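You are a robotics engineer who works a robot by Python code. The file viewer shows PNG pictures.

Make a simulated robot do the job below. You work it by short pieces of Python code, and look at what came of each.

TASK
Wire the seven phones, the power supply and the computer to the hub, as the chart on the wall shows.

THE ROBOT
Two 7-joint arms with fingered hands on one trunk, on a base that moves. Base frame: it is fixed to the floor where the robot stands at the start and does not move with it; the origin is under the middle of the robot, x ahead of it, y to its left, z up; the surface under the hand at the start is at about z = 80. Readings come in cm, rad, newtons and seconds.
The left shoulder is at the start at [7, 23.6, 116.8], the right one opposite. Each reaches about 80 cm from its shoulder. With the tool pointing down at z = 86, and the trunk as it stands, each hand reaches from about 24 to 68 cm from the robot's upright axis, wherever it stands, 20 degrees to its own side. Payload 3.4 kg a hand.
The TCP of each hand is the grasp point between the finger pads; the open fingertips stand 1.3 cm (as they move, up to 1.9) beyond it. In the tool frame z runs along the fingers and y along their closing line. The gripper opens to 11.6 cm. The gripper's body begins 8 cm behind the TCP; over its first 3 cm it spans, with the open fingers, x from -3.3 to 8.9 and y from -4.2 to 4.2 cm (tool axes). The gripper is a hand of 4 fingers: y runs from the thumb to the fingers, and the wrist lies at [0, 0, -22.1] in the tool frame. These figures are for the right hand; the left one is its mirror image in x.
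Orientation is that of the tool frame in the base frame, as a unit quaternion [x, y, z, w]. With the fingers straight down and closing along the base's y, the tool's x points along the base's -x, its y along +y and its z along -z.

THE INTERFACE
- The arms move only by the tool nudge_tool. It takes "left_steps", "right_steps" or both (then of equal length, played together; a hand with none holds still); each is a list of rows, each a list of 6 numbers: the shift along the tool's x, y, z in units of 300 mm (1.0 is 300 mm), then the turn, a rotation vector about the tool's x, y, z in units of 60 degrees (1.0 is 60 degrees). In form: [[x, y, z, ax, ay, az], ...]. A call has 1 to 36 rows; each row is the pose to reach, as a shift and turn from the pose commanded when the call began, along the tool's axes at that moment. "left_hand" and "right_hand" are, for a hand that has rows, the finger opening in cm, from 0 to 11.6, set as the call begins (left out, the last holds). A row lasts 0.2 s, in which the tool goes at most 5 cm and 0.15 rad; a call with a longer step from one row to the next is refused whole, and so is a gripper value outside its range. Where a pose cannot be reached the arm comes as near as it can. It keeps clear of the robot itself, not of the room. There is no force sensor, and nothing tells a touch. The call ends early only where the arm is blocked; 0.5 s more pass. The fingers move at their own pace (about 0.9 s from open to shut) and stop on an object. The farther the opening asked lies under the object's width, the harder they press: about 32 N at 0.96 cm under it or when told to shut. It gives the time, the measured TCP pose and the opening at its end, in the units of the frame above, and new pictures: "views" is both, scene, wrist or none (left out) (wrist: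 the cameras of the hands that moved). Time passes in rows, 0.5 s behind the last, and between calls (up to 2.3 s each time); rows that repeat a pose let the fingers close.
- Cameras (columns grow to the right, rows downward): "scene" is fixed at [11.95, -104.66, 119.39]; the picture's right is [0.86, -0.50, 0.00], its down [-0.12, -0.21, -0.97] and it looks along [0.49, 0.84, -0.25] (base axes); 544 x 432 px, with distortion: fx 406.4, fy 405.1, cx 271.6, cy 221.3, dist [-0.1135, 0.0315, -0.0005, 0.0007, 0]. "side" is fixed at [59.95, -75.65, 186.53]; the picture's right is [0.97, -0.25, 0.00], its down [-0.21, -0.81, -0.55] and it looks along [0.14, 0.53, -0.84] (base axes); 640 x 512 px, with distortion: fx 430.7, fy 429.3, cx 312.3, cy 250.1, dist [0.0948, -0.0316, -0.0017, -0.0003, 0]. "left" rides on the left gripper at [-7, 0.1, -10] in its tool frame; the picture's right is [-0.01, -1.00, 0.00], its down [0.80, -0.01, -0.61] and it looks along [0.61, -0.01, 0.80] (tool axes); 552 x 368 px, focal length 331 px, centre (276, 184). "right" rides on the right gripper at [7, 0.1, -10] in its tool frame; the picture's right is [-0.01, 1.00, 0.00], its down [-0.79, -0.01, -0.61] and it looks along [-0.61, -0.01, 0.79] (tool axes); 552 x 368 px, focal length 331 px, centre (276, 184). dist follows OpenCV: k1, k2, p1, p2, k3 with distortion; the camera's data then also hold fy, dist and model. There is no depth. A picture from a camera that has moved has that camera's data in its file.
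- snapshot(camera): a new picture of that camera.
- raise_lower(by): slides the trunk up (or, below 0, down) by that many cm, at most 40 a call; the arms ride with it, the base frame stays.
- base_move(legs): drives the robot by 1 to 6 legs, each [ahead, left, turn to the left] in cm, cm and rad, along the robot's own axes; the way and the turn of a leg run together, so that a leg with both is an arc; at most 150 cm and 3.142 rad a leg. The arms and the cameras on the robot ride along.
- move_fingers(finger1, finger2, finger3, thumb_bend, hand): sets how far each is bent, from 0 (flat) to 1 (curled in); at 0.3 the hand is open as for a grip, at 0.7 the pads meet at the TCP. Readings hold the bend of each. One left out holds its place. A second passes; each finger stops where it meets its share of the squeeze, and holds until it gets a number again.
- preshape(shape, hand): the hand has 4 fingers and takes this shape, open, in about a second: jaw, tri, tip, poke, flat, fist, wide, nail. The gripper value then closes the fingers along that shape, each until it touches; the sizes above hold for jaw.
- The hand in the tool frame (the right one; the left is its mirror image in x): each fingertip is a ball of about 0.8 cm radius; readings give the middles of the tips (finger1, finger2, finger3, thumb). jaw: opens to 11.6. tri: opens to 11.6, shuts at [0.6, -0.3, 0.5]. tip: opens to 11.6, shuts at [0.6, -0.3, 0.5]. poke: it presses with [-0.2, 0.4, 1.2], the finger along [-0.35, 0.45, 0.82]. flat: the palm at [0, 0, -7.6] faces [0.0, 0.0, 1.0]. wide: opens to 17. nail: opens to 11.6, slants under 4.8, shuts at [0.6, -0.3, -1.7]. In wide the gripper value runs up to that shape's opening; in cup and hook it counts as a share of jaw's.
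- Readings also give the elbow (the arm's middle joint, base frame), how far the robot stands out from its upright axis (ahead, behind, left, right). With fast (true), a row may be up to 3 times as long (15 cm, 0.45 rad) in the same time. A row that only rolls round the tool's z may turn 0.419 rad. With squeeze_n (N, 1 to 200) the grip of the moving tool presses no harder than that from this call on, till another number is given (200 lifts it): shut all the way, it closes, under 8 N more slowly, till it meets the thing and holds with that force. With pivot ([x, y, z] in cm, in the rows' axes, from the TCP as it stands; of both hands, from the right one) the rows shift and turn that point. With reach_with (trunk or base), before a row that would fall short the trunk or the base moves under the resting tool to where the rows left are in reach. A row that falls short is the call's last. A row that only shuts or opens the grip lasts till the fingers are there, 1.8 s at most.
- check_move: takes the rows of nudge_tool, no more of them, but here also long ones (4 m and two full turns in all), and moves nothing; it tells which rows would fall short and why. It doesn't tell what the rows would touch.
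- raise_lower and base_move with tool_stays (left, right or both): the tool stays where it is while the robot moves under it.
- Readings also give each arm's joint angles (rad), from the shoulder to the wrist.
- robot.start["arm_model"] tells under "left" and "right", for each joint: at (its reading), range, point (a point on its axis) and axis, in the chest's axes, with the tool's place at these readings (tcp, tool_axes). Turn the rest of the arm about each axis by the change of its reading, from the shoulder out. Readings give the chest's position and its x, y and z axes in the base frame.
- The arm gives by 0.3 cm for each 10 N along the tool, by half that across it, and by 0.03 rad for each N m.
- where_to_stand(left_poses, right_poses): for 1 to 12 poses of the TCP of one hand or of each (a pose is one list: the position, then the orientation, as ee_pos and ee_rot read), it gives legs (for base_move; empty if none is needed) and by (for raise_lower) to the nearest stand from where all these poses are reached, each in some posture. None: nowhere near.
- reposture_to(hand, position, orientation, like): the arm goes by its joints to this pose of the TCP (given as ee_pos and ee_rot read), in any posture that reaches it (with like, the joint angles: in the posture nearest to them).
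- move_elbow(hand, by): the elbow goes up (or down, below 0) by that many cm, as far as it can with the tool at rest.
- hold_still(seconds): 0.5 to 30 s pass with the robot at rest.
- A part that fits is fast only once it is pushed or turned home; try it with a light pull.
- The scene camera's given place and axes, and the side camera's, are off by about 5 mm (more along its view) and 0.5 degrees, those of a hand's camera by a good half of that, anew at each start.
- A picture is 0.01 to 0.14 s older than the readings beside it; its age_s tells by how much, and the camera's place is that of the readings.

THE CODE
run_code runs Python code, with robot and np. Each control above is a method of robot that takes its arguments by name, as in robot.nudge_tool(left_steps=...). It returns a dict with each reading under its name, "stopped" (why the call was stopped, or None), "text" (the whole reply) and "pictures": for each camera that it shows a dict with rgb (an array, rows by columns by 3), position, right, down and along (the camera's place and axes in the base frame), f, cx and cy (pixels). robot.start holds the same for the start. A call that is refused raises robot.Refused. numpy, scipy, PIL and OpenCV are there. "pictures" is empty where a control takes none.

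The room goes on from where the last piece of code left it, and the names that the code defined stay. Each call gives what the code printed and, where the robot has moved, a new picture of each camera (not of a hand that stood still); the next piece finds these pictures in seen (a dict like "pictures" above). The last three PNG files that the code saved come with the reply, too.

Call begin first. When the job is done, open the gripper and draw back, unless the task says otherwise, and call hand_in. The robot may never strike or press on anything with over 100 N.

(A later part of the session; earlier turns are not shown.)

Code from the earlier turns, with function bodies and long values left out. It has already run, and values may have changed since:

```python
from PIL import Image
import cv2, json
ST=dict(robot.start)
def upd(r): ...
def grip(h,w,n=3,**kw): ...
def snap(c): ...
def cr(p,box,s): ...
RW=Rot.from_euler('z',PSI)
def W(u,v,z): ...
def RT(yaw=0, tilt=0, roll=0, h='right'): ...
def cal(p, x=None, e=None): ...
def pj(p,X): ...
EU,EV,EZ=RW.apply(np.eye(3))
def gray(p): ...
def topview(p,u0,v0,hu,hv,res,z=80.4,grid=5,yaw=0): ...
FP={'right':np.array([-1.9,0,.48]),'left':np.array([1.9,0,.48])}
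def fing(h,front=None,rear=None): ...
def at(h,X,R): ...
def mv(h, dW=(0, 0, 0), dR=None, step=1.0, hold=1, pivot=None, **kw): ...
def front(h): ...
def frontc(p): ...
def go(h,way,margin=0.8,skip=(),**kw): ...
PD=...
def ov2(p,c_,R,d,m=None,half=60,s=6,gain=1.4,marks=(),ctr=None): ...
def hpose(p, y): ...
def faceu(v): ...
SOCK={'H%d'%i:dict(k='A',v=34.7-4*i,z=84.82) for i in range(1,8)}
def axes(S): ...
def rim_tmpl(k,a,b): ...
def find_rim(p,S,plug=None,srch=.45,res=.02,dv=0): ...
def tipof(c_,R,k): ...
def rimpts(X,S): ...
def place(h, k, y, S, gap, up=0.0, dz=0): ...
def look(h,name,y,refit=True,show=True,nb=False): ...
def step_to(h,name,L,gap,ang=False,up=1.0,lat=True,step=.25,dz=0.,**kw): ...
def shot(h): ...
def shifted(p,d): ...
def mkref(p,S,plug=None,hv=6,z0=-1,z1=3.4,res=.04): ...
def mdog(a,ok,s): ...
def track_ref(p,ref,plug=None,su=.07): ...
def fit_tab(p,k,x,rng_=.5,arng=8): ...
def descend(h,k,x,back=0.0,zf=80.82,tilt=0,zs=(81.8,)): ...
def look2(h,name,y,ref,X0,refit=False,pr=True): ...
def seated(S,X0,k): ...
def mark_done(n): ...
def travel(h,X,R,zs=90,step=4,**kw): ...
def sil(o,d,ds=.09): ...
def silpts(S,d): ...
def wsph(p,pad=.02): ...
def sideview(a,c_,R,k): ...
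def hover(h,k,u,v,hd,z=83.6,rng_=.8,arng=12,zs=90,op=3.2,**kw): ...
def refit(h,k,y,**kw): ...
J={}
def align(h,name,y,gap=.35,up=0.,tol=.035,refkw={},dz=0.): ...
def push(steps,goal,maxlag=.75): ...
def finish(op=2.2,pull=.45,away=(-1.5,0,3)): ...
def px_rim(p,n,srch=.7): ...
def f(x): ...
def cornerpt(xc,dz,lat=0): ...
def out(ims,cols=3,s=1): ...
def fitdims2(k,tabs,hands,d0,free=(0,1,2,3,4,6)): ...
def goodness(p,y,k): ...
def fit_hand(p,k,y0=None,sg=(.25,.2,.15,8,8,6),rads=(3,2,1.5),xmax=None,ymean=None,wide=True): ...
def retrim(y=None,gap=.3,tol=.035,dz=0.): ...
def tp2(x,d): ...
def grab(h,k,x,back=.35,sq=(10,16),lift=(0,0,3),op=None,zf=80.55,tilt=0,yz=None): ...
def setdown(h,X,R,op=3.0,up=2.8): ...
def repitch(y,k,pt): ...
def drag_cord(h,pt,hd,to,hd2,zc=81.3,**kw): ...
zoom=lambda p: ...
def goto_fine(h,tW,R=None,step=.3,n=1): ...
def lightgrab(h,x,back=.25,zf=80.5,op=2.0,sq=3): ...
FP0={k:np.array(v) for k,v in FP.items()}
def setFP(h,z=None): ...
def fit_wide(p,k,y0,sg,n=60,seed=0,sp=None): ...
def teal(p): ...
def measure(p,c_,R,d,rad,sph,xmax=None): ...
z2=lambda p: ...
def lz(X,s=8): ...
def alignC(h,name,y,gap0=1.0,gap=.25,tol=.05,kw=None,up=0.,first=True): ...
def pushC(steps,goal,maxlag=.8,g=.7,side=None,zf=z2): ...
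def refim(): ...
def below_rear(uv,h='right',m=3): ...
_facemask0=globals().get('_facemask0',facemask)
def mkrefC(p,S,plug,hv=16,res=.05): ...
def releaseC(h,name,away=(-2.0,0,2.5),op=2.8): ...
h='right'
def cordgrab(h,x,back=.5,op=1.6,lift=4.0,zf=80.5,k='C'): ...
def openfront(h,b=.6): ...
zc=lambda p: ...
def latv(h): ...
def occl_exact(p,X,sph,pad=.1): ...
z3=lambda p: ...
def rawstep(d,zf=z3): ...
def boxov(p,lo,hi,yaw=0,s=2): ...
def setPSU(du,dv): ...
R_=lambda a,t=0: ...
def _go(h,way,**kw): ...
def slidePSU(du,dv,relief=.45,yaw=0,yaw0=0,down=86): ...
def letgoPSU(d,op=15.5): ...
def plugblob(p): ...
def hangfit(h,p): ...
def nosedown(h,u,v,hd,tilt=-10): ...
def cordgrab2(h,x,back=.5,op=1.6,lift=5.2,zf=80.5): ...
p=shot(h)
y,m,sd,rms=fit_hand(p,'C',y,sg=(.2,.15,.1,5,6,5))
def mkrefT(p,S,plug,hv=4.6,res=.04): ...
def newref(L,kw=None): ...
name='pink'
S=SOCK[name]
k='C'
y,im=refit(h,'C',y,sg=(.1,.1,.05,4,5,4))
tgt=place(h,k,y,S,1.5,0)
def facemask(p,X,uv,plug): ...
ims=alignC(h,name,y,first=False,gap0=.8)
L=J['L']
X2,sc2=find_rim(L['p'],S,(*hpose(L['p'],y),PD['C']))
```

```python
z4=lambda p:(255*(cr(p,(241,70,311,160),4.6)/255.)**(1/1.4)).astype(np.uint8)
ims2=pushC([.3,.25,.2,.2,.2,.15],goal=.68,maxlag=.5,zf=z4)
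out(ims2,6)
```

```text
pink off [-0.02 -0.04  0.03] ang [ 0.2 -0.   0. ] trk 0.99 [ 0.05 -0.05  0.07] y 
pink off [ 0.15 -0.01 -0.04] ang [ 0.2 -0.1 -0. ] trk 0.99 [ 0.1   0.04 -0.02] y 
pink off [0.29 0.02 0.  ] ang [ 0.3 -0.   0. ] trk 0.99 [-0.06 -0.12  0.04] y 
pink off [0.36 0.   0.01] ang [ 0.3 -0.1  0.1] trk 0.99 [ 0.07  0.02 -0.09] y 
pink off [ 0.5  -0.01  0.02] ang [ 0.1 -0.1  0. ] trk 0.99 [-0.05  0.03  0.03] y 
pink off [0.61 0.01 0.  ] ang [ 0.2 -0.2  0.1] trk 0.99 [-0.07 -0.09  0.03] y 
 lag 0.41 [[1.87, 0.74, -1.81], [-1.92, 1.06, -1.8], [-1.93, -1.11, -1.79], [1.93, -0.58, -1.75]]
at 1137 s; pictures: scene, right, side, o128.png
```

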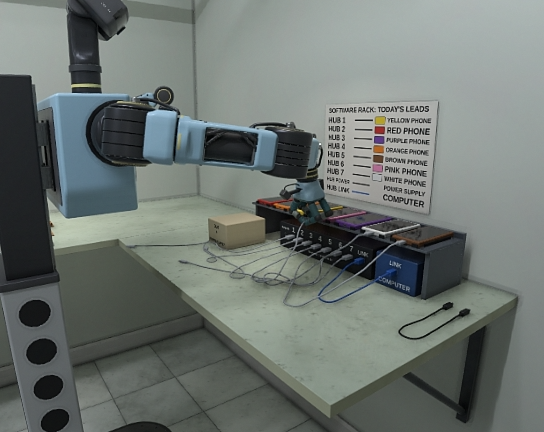

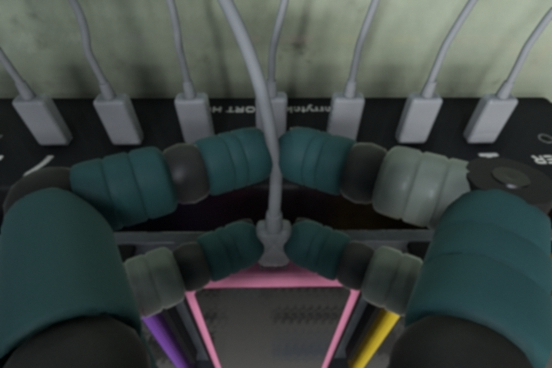

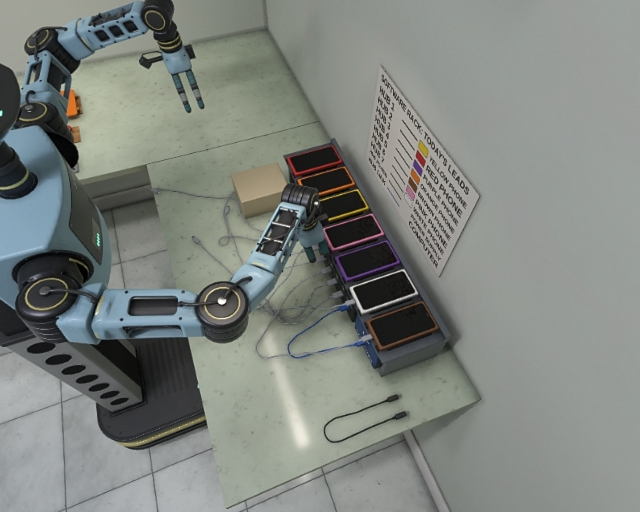

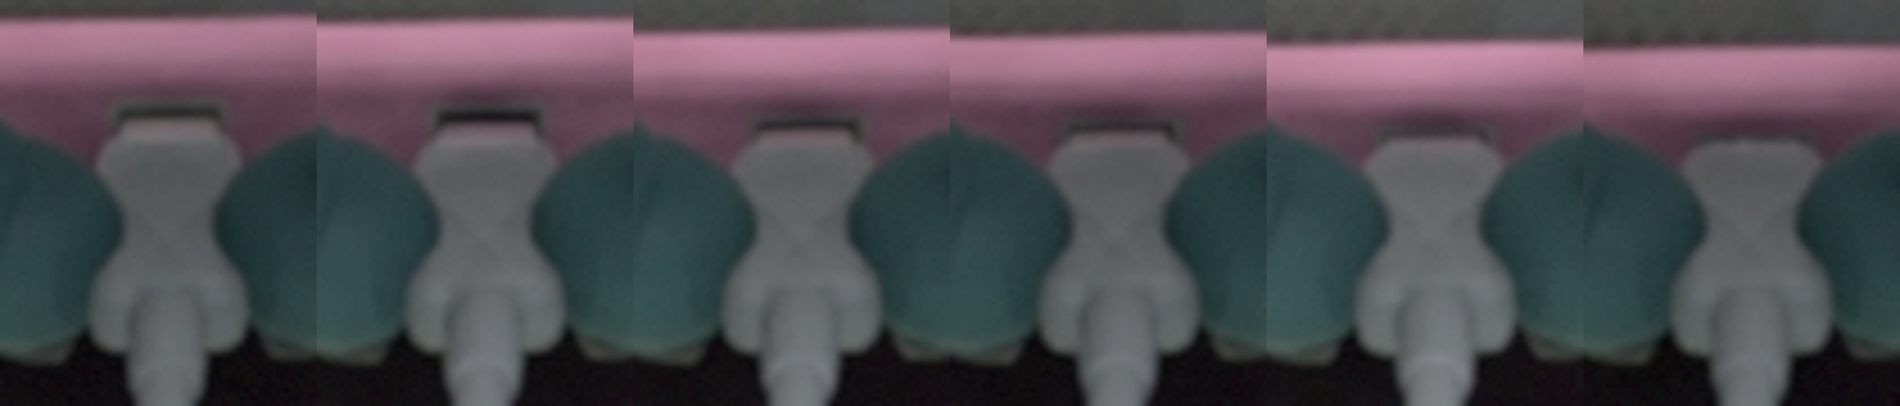

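```python
ims2=pushC([.15,.15,.15],goal=1.05,maxlag=.62,zf=z4)
out(ims2,6)
```

```text
pink off [ 0.68 -0.02  0.02] ang [ 0.2 -0.3  0.1] trk 0.99 [-0.04 -0.02  0.03] y 
pink off [0.74 0.01 0.05] ang [ 0.2 -0.3  0.1] trk 0.99 [-0.01  0.04  0.02] y 
pink off [ 1.04 -0.   -0.04] ang [ 0.2 -0.3  0.1] trk 0.98 [-0.05 -0.11 -0.04] y 
 lag 0.43 [[1.87, 0.74, -1.81], [-1.92, 1.06, -1.8], [-1.93, -1.11, -1.79], [1.93, -0.58, -1.75]]
at 1138 s; pictures: scene, right, side, o129.png
```

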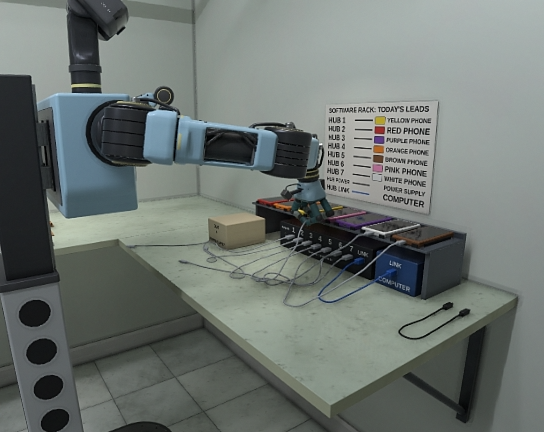

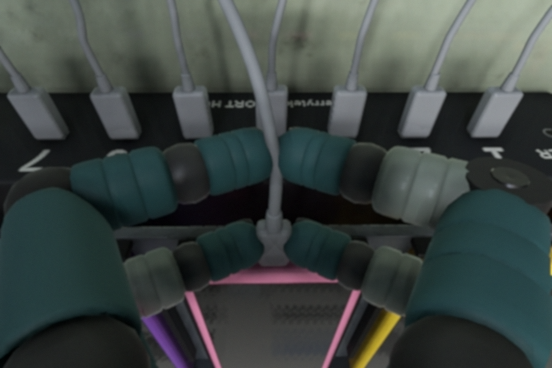

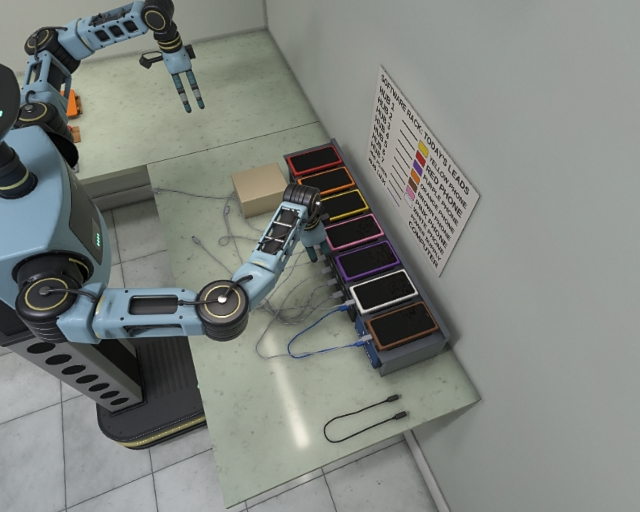

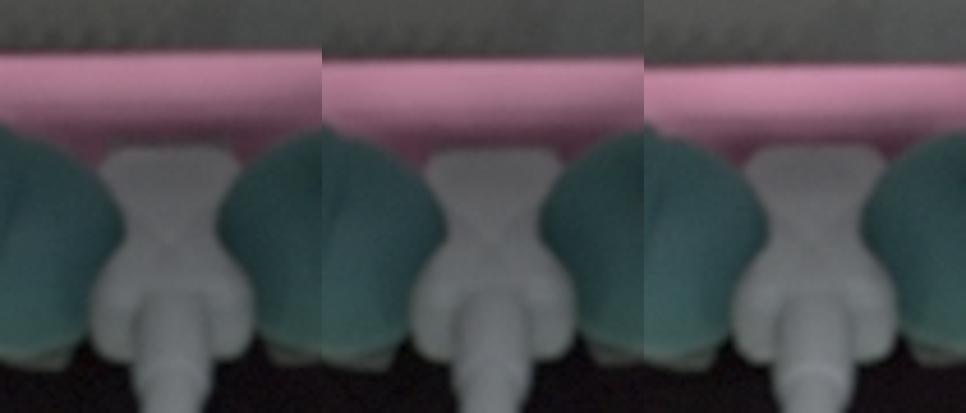

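```python
ims2=pushC([.1],goal=1.3,maxlag=.62,zf=z4)
def finishC(op=2.1,pull=.45,away=(-1.5,0,3)):
    h,name=J['h'],J['name'];S=SOCK[name];en=RW.inv().apply(axes(S)[0]);J['pushing']=False
    mv(h,-en*max(0,J['cmd']-J['L']['off'][0]),step=.3,hold=0)
    grip(h,0,2,squeeze_n=3);mv(h,-en*pull,step=.25,hold=0);ims=[z4(shot(h))]
    grip(h,op,3,squeeze_n=32);mv(h,(0,0,1.2),step=.6,hold=0);mv(h,away,step=1.5,hold=0);mark_done(name);J['modeT']=False
    p=shot(h);uv=pj(p,W(S['u']-.8,S['v'],S['z'])).astype(int);return ims+[cr(p,(uv[0]-45,uv[1]-45,uv[0]+45,uv[1]+45),4.6)]
ims2+=finishC()
go(h,[at(h,W(-12,20,101),RT(0,0)),at(h,W(-26,27,99),RT(50,-5))],step=4,hold=2,quiet=True,hand=9)
p=shot(h);out(ims2,3);Image.fromarray(topview(p,-26,32,16,24,.04,z=80.3)).save('top.png')
```

```text
pink off [ 1.05  0.02 -0.04] ang [ 0.2 -0.3  0. ] trk 0.98 [-0.05 -0.12 -0.05] y 
 lag 0.52 [[1.87, 0.74, -1.81], [-1.92, 1.06, -1.8], [-1.93, -1.11, -1.79], [1.93, -0.58, -1.75]]
at 1150 s; pictures: scene, right, side, o130.png, top.png
```

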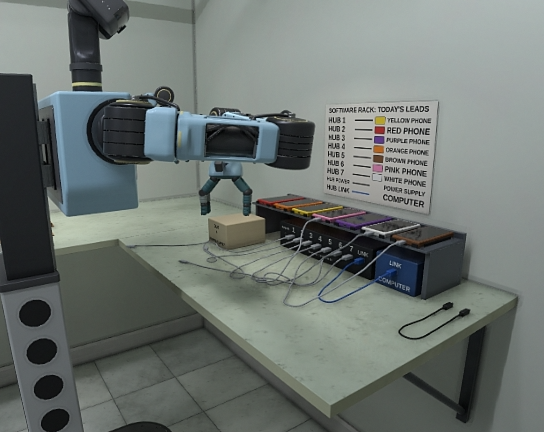

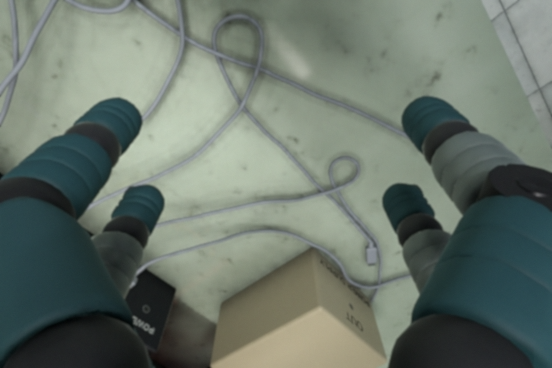

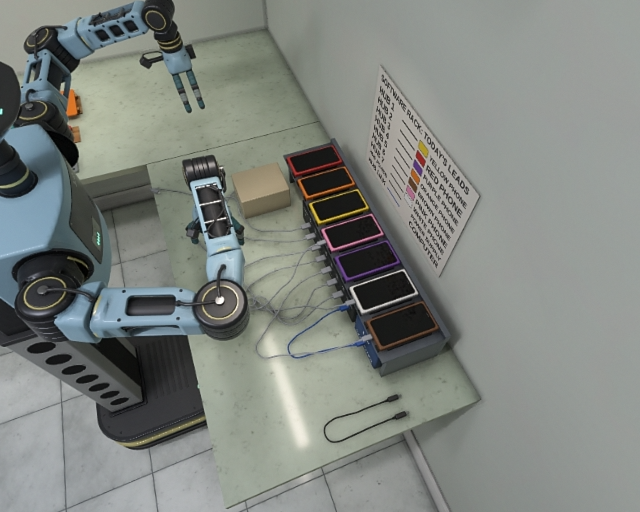

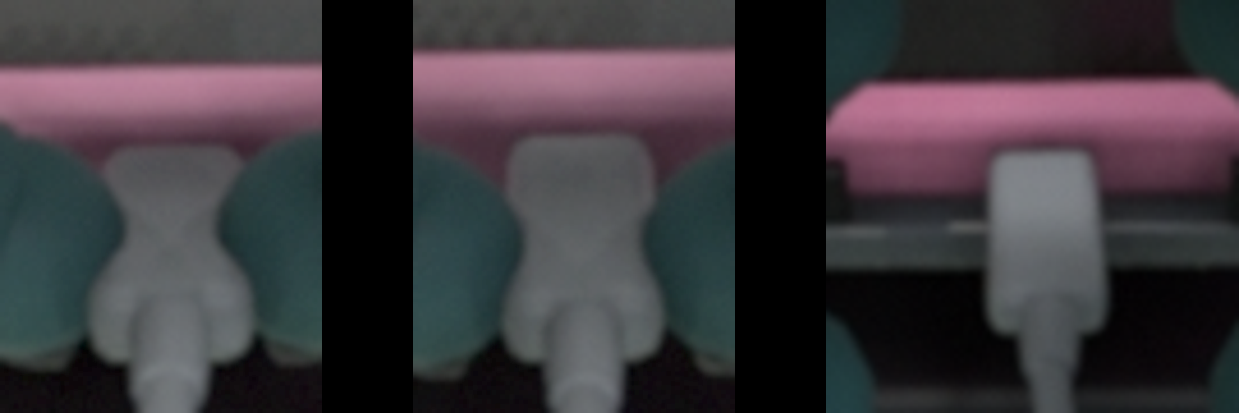

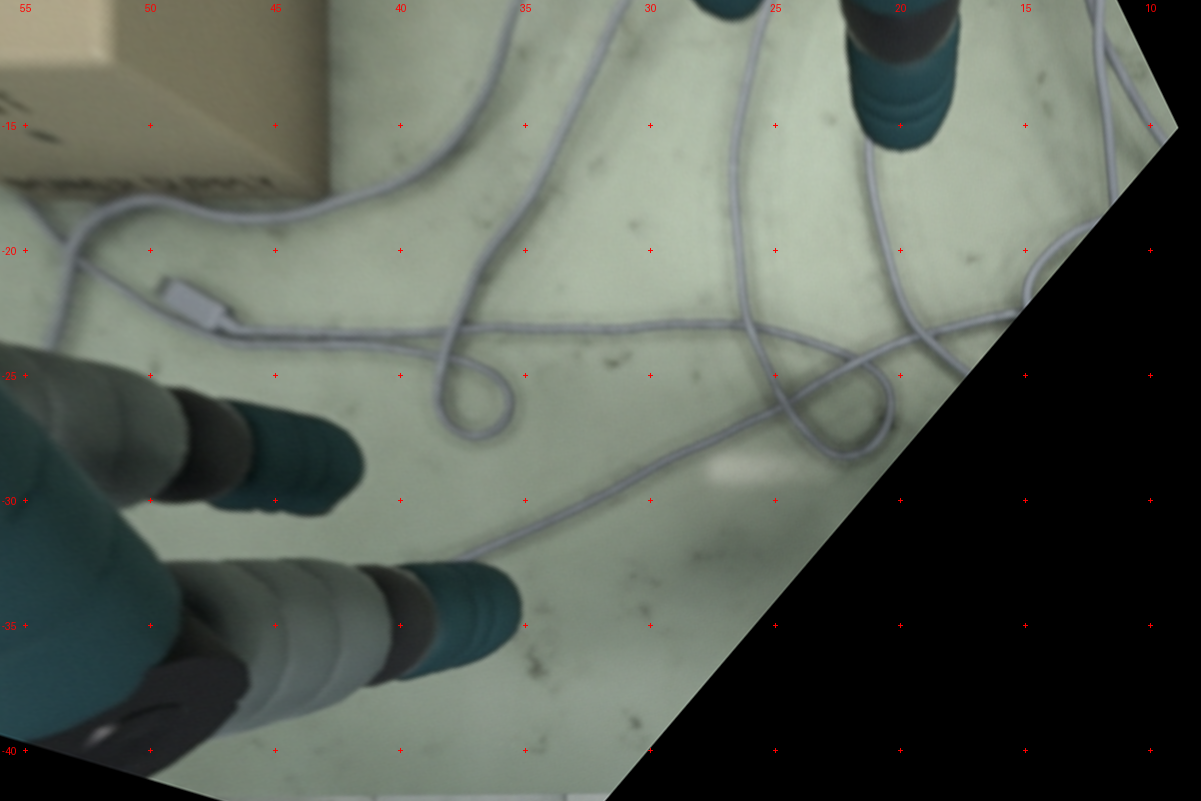

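```python
drag_cord(h,(-23.1,33.6),90,[(-23.1,30),(-23.6,19.3)],90,zc=83.0)
go(h,[at(h,W(-23.2,29,87),RT(90,0))],step=3,hold=2,quiet=True)
p=shot(h);Image.fromarray(topview(p,-24,31,9,12,.025,z=80.3,grid=2)).save('top.png')
```

```text
at 1166 s; pictures: scene, right, side, top.png
```

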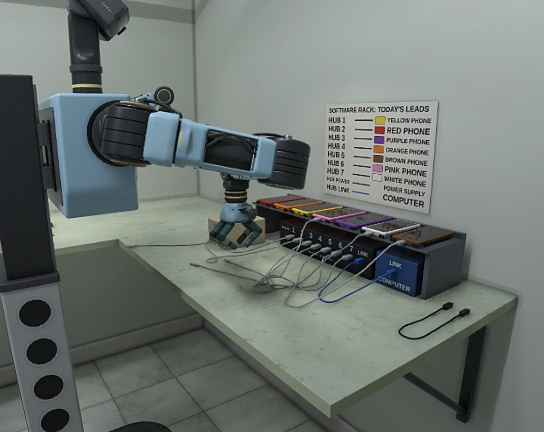

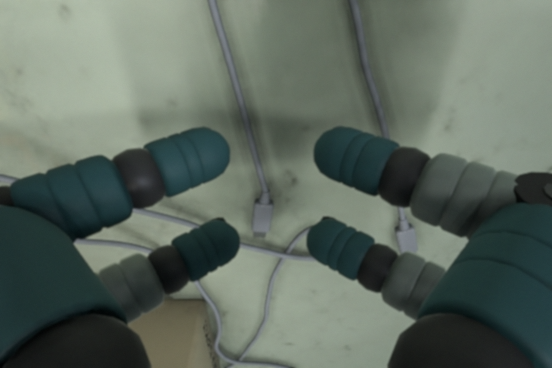

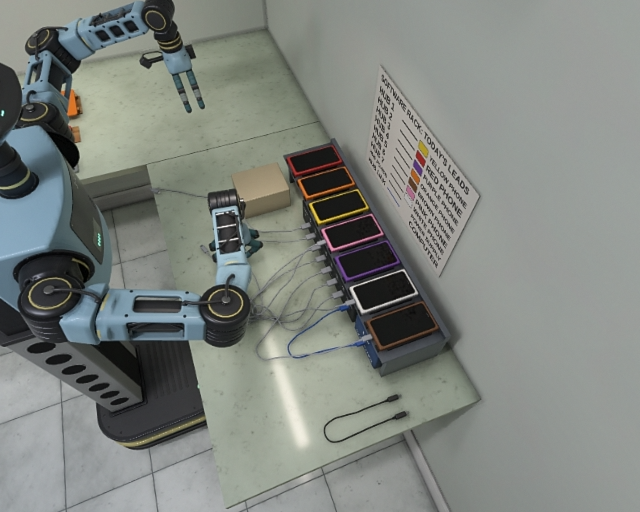

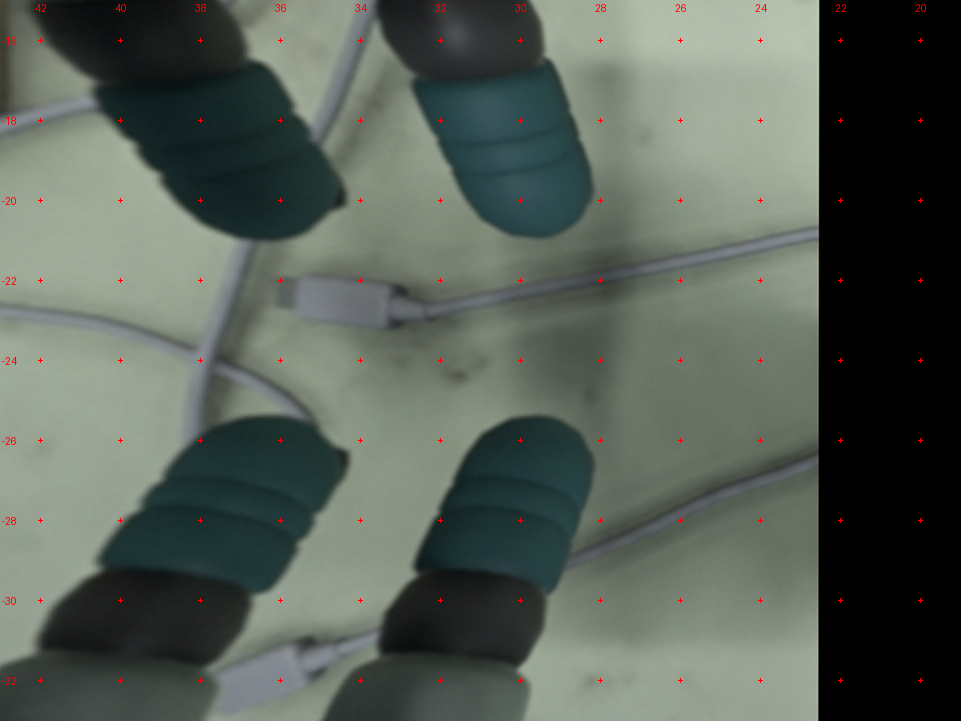

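```python
x,p,im=hover(h,'C',-22.5,34.3,88,zs=84,op=2.4,rng_=.8)
ims=[im]
x2=np.array([x[0],x[1],x[2]+4])
ims+=cordgrab2(h,x2,back=.45,op=1.9,lift=1.6,zf=80.45)
p=shot(h);y,m,sd,rms=fit_hand(p,'C',[.45,0,-.45,0,2,0],sg=(.2,.15,.1,5,6,5));print(y,rms);ims.append(ov2(p,*hpose(p,y),PD['C'],m,54,4))
out(ims,5)
```

```text
hover [-22.64  34.17  82.6 ] 0.37 79
[[1.88, 0.81, -1.76], [-1.92, 1.06, -1.92], [-1.9, -1.09, -1.9], [1.93, -0.55, -1.83]]
[[1.86, 0.84, -1.8], [-1.84, 0.86, -1.9], [-1.85, -0.89, -1.9], [1.91, -0.48, -1.7]]
[ 0.225 -0.031 -0.486  5.185  0.36   0.242] 0.4377136384245749
at 1173 s; pictures: scene, right, side, o131.png
```

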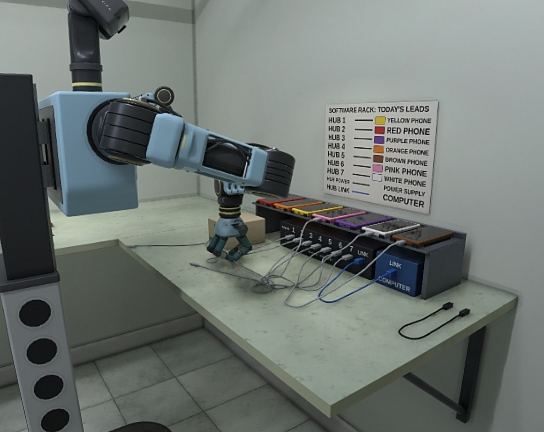

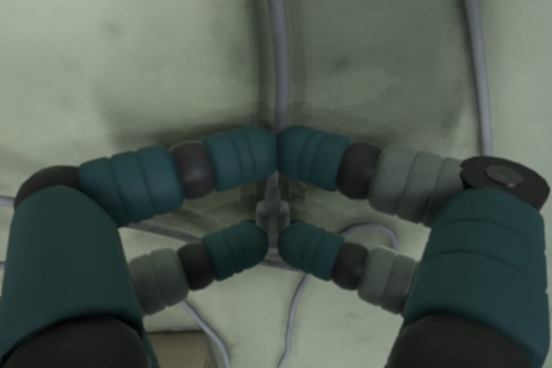

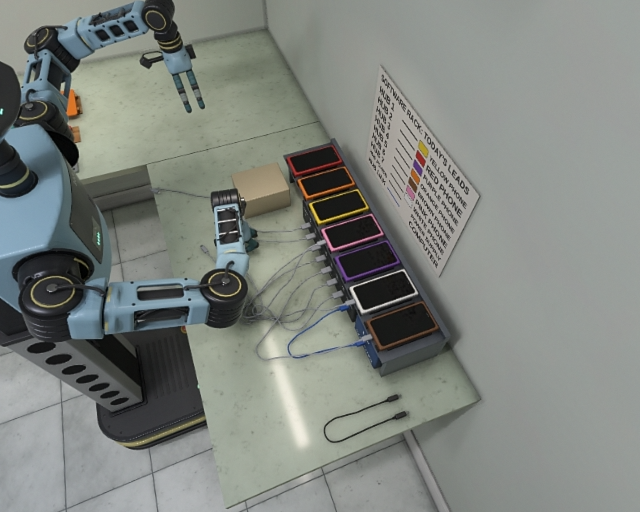

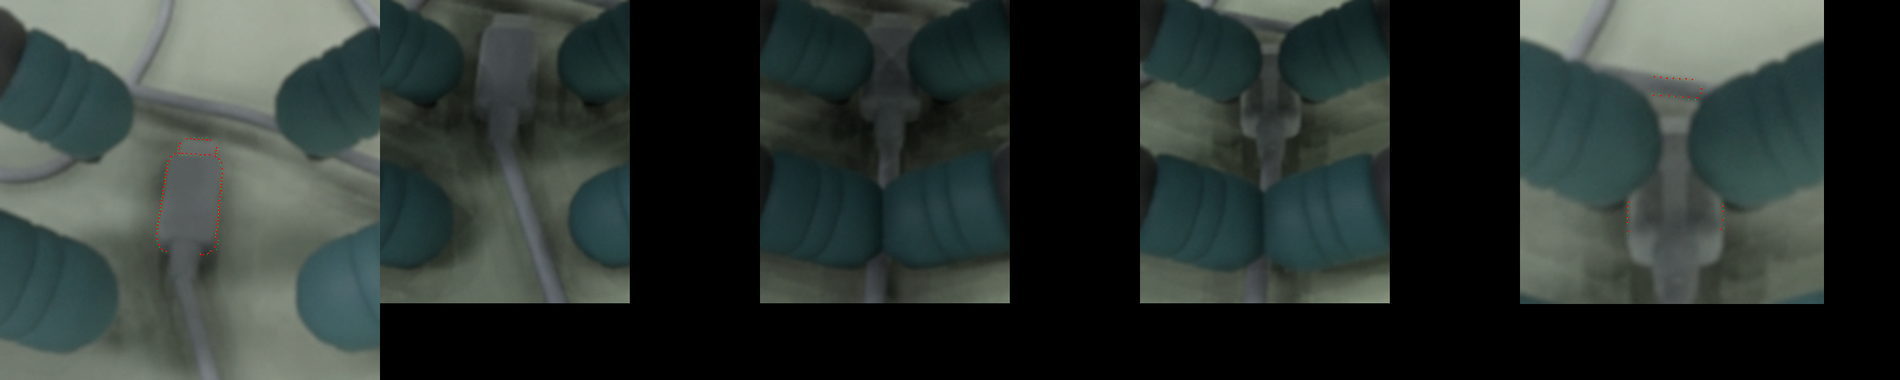

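```python
import inspect
p=shot(h)
a=snap('side');b=snap('scene')
print(front(h),ST[h+'_fingertips'],ST[h+'_shape'],FP[h],FP0[h],J['modeC'],J['modeT'])
out([p['rgb'],zc(p),a['rgb'],b['rgb']],2)
```

```text
[-22.621  33.735  82.043] [[1.86, 0.84, -1.8], [-1.84, 0.86, -1.9], [-1.85, -0.89, -1.9], [1.91, -0.48, -1.7]] nail [-1.9   0.   -1.65] [-1.9   0.   -1.65] False False
at 1173 s; pictures: o132.png
```

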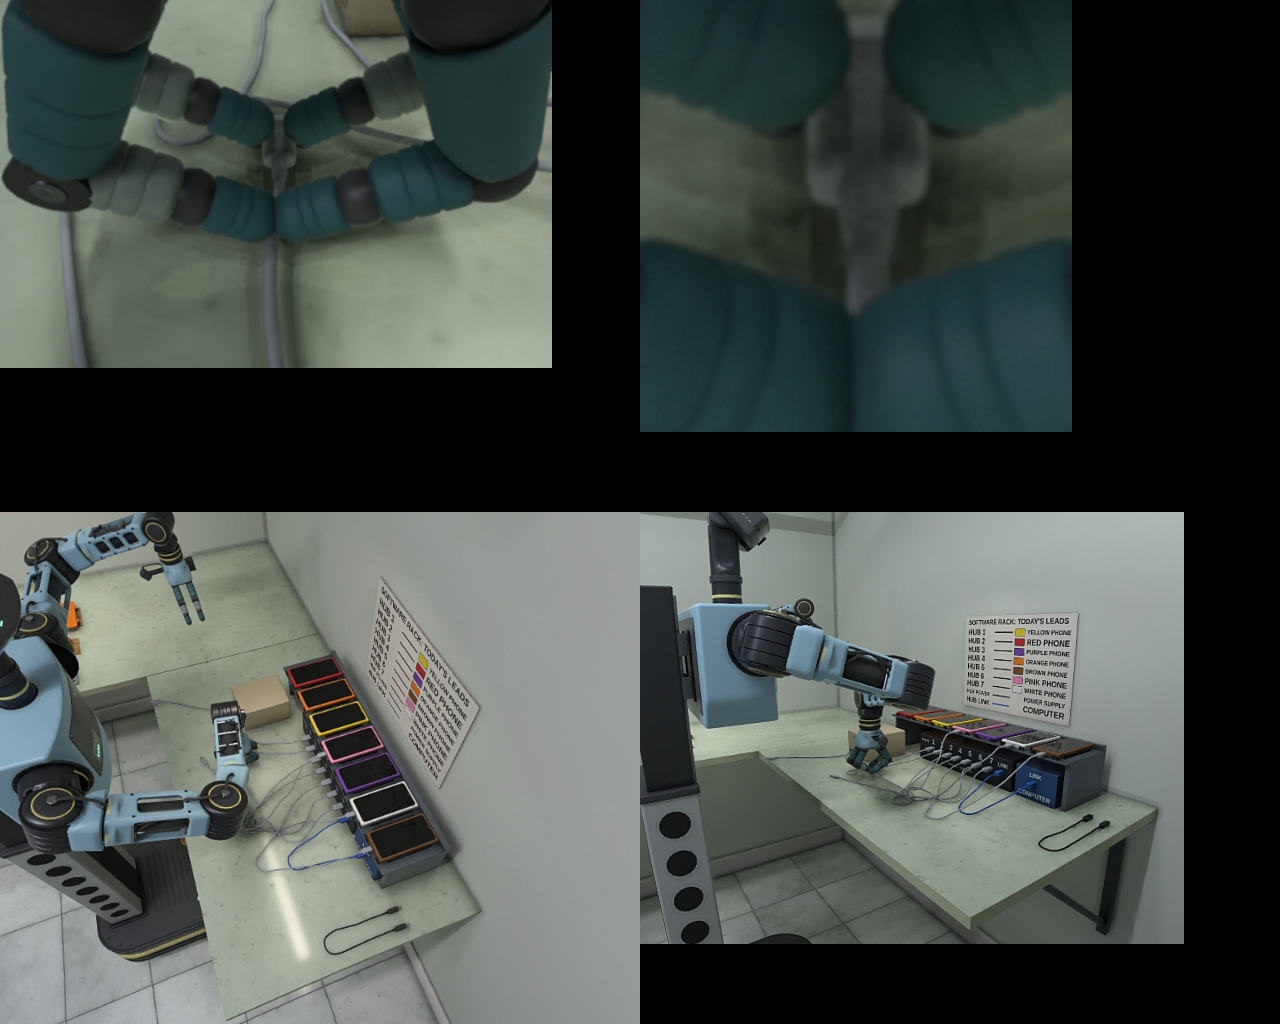

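```python
mv(h,(0,0,3.5),step=.8,hold=0);ims=[zc(shot(h))]
openfront(h);p=shot(h);ims.append(zc(p));print(hangfit(h,p),front(h))
out(ims+[p['rgb']],3)
```

```text
[[1.91, 0.72, -1.66], [-1.9, 2.32, 0.36], [-1.89, -2.28, 0.4], [1.91, -0.48, -1.7]]
 blob {'top': 146.0, 'bot': 185.0, 'cx': 280.8, 'cy': 165.1, 'wmax': 36.0} lat -0.14 up -0.17
(np.float64(-0.1368001272194862), np.float64(-0.16583215056642345)) [-22.66   33.671  83.753]
at 1179 s; pictures: scene, right, side, o133.png
```

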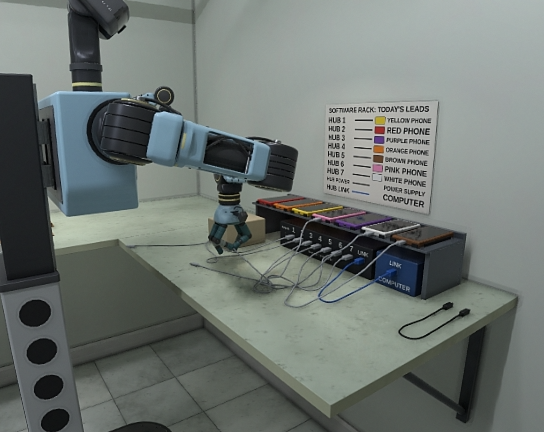

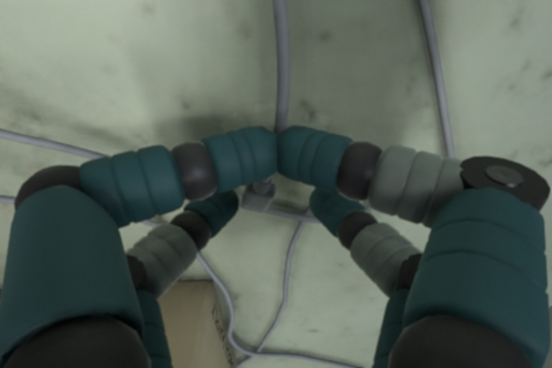

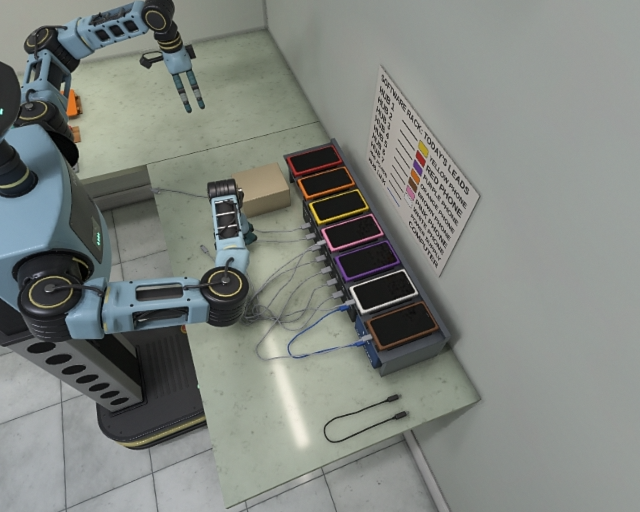

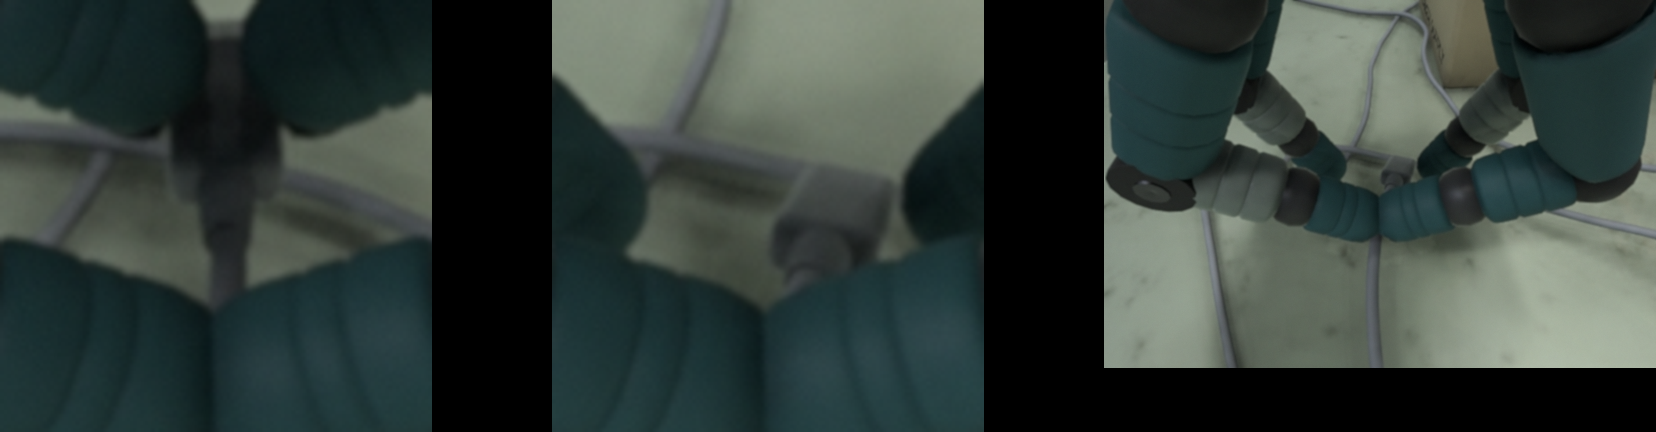

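```python
out([topview(p,-22,32,14,14,.04,80.2,2), topview(cal(snap('side')) if False else a,-20,25,24,40,.08,80.2,5)],2)
```

```text
at 1179 s; pictures: o134.png
```

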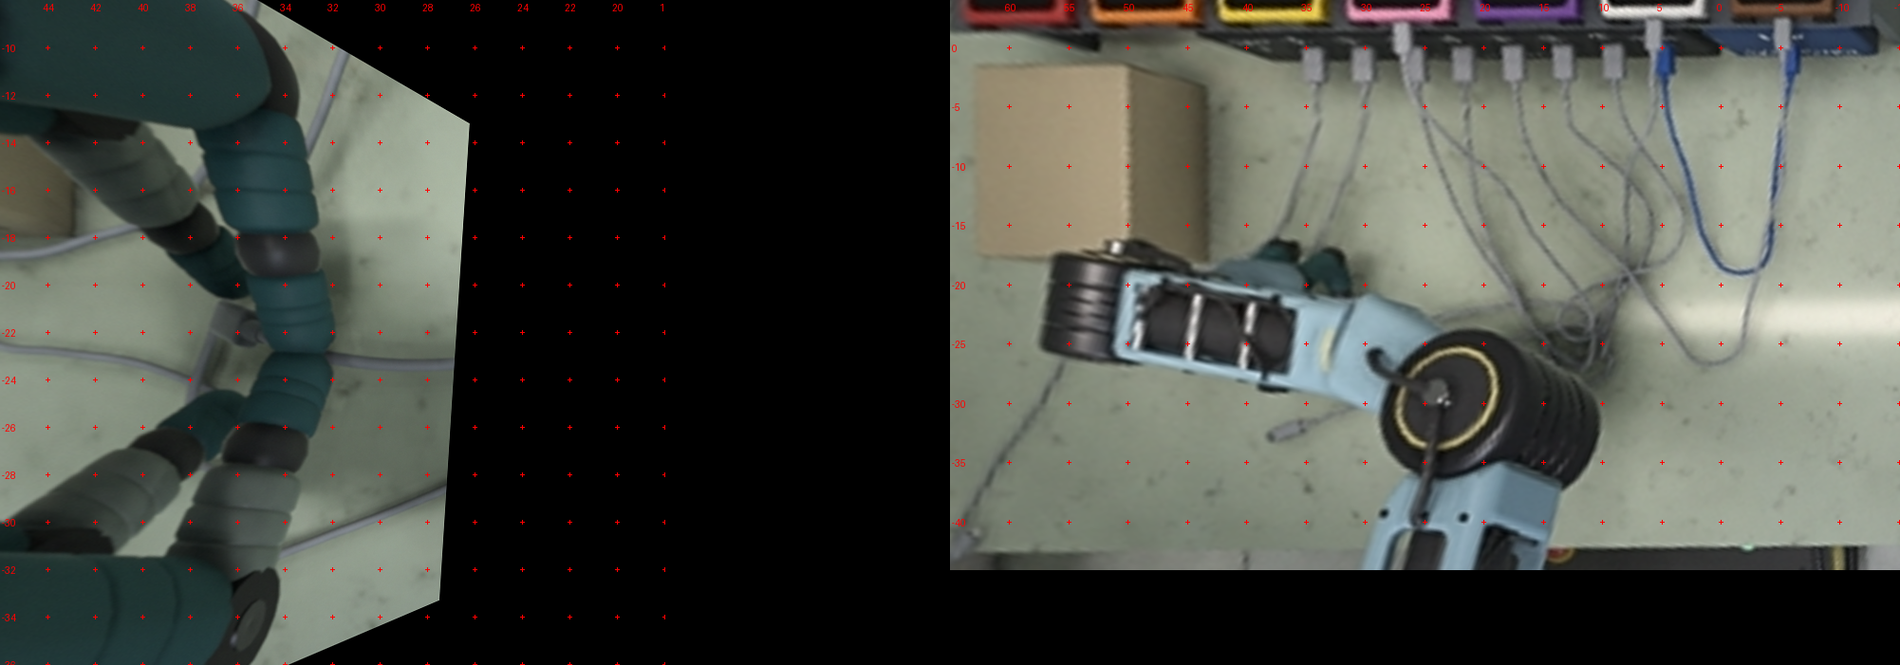

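```python
ims,r=nosedown(h,-23.2,32.0,87)
print(front(h),frontc(shot(h)))
out(ims,3)
```

```text
blob {'top': 157.0, 'bot': 185.0, 'cx': 292.6, 'cy': 171.5, 'wmax': 32.0} lat -0.64 up -0.44
 blob {'top': 156.0, 'bot': 185.0, 'cx': 293.2, 'cy': 171.2, 'wmax': 33.0} lat -0.66 up -0.42
 blob {'top': 151.0, 'bot': 186.0, 'cx': 292.4, 'cy': 168.7, 'wmax': 33.0} lat -0.63 up -0.32
[-23.019  31.322  81.309] [-22.863  31.371  81.21 ]
at 1182 s; pictures: scene, right, side, o135.png
```

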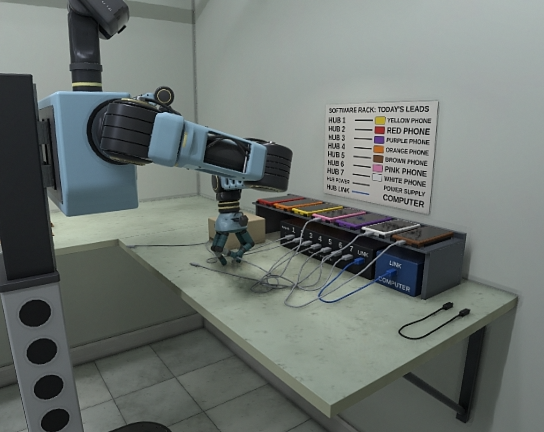

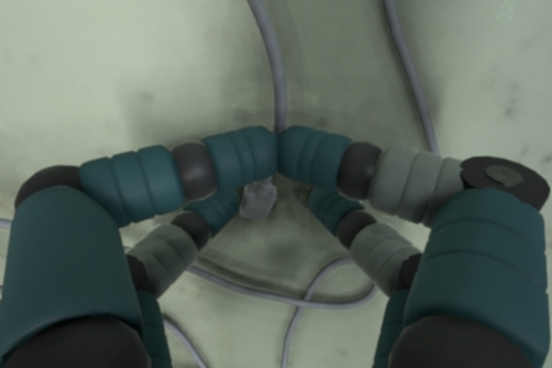

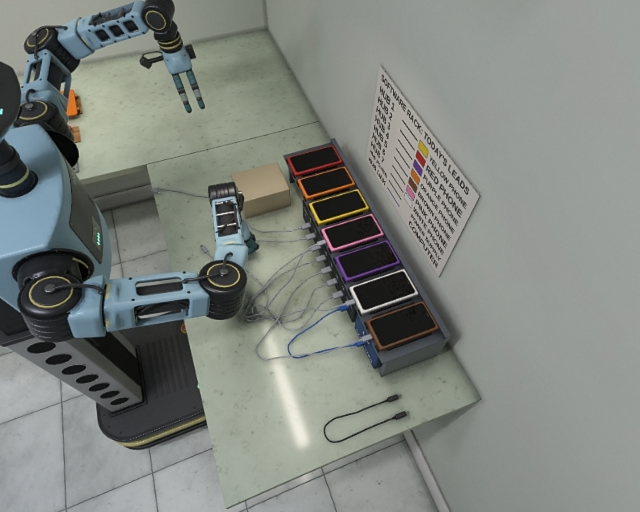

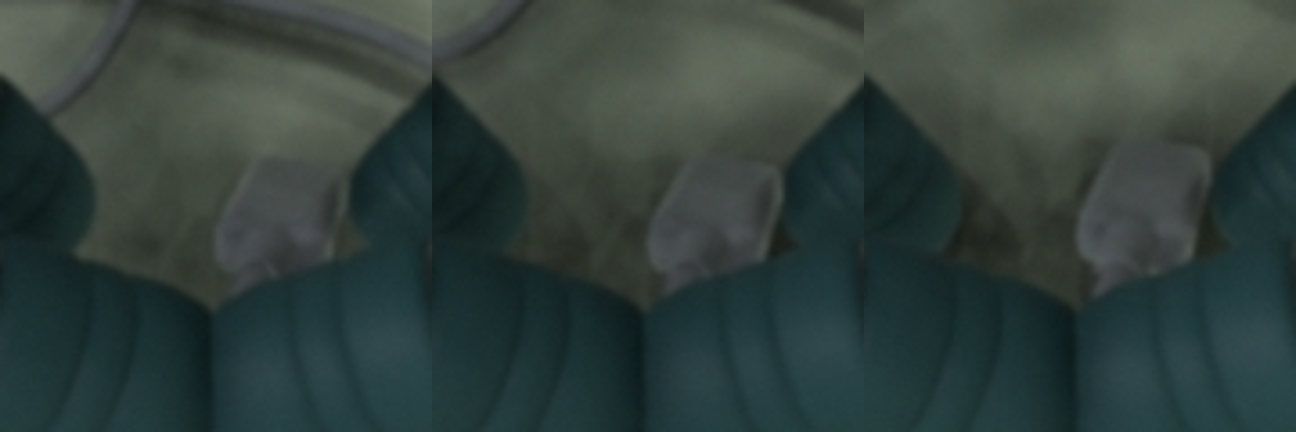

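```python
def hmove(h,fw,lt,up,hd=None,step=.3,hold=1):
    a=np.radians(hd);f=np.array([np.cos(a),np.sin(a),0]);l=np.array([-np.sin(a),np.cos(a),0])
    mv(h,fw*f+lt*l+np.array([0,0,up]),step=step,hold=hold)
ims=[]
for d in((-.4,-.4,-.05),(-.2,-.4,0)):
    hmove(h,*d,hd=87);p=shot(h);ims.append(zc(p));r=hangfit(h,p)
print(front(h),frontc(p))
out(ims,3)
```

```text
blob {'top': 152.0, 'bot': 185.0, 'cx': 291.6, 'cy': 169.1, 'wmax': 33.0} lat -0.60 up -0.34
 blob {'top': 153.0, 'bot': 185.0, 'cx': 292.0, 'cy': 169.4, 'wmax': 33.0} lat -0.61 up -0.35
[-22.288  30.565  81.204] [-22.249  30.68   81.168]
at 1184 s; pictures: scene, right, side, o136.png
```

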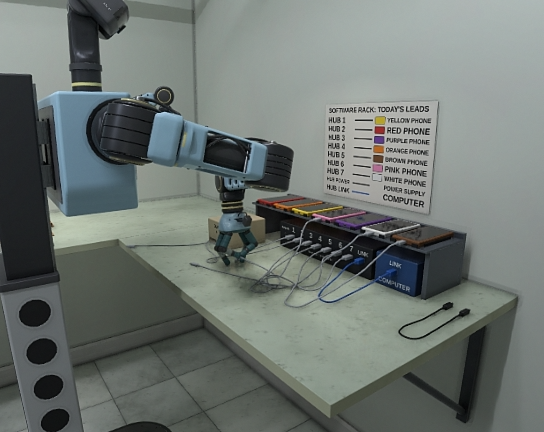

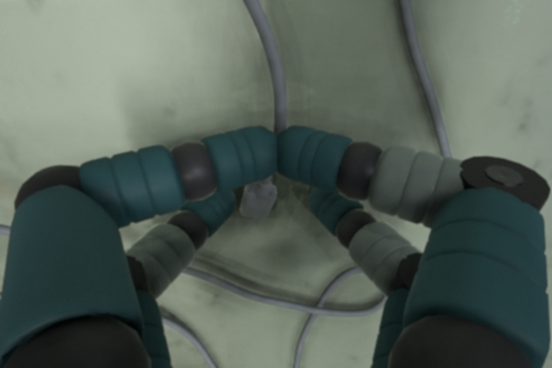

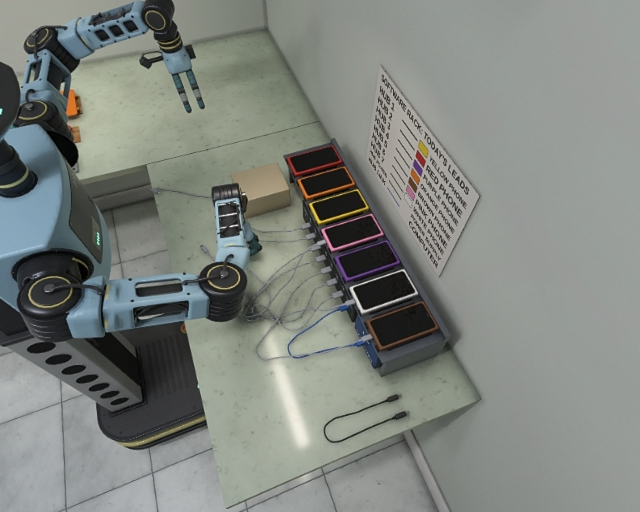

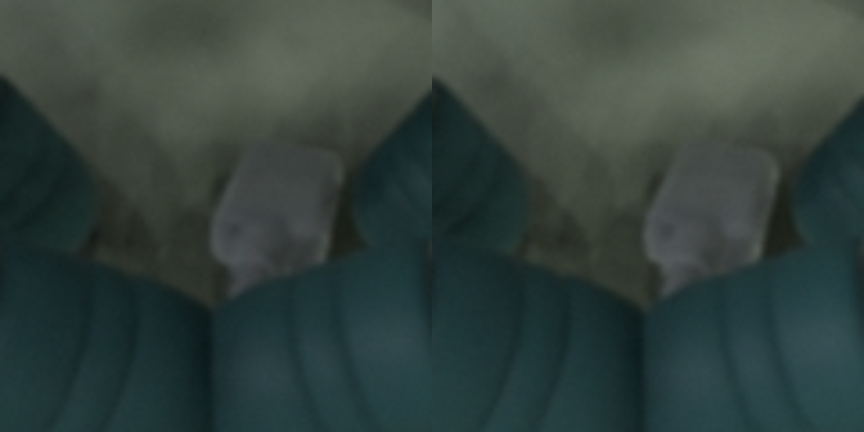

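```python
f0=front(h);ims=[]
go(h,[at(h,W(f0[0]+.2,f0[1]-.3,81.25),RT(87,-20,h=h))],step=.4,hold=1,quiet=True,skip=('table',))
p=shot(h);ims.append(zc(p));r=hangfit(h,p)
hmove(h,-.3,-.5,0,hd=87);p=shot(h);ims.append(zc(p));r=hangfit(h,p)
print(front(h),frontc(p),ST[h+'_fingertips'])
out(ims,3)
```

```text
blob {'top': 148.0, 'bot': 184.0, 'cx': 293.0, 'cy': 166.2, 'wmax': 33.0} lat -0.65 up -0.21
 blob {'top': 147.0, 'bot': 183.0, 'cx': 290.6, 'cy': 165.1, 'wmax': 32.0} lat -0.55 up -0.17
[-21.496  30.004  81.181] [-21.37   29.889  81.052] [[1.91, 0.72, -1.66], [-1.9, 2.21, 0.49], [-1.91, -2.31, 0.41], [1.91, -0.48, -1.7]]
at 1187 s; pictures: scene, right, side, o137.png
```

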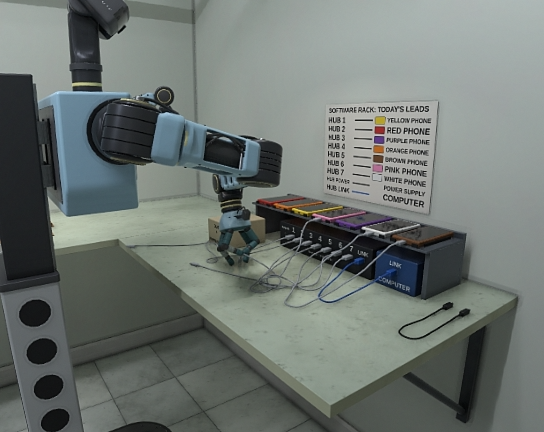

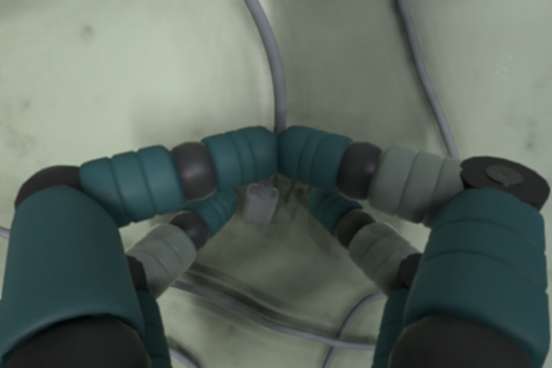

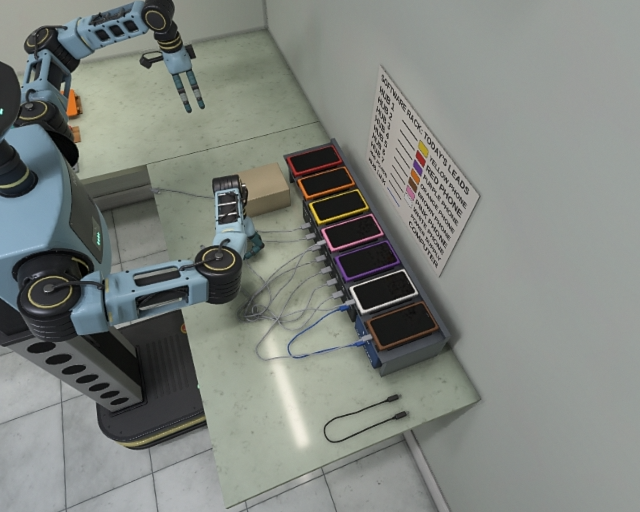

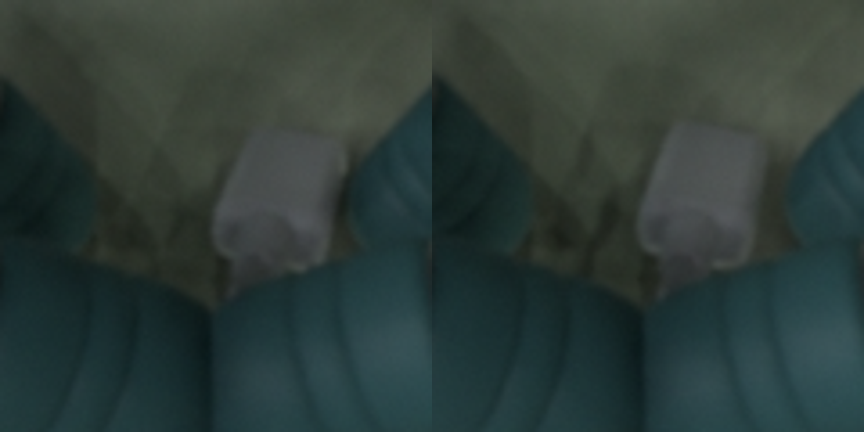

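```python
hmove(h,-.1,-.3,.12,hd=87);p=shot(h);ims=[zc(p)];r=hangfit(h,p)
fing(h,front=.85);print(ST[h+'_fingertips']);ims.append(zc(shot(h)))
t=np.array(ST[h+'_fingertips'])
if t[1,1]-t[2,1]>3.0:
    mv(h,(0,0,.15),step=.3,hold=0);fing(h,front=.85);print(ST[h+'_fingertips']);ims.append(zc(shot(h)))
out(ims,3)
```

```text
blob {'top': 147.0, 'bot': 184.0, 'cx': 290.6, 'cy': 165.7, 'wmax': 33.0} lat -0.55 up -0.19
[[1.91, 0.72, -1.66], [-1.93, 1.22, 0.21], [-1.9, -0.98, 0.25], [1.91, -0.48, -1.7]]
at 1189 s; pictures: scene, side, o138.png
```

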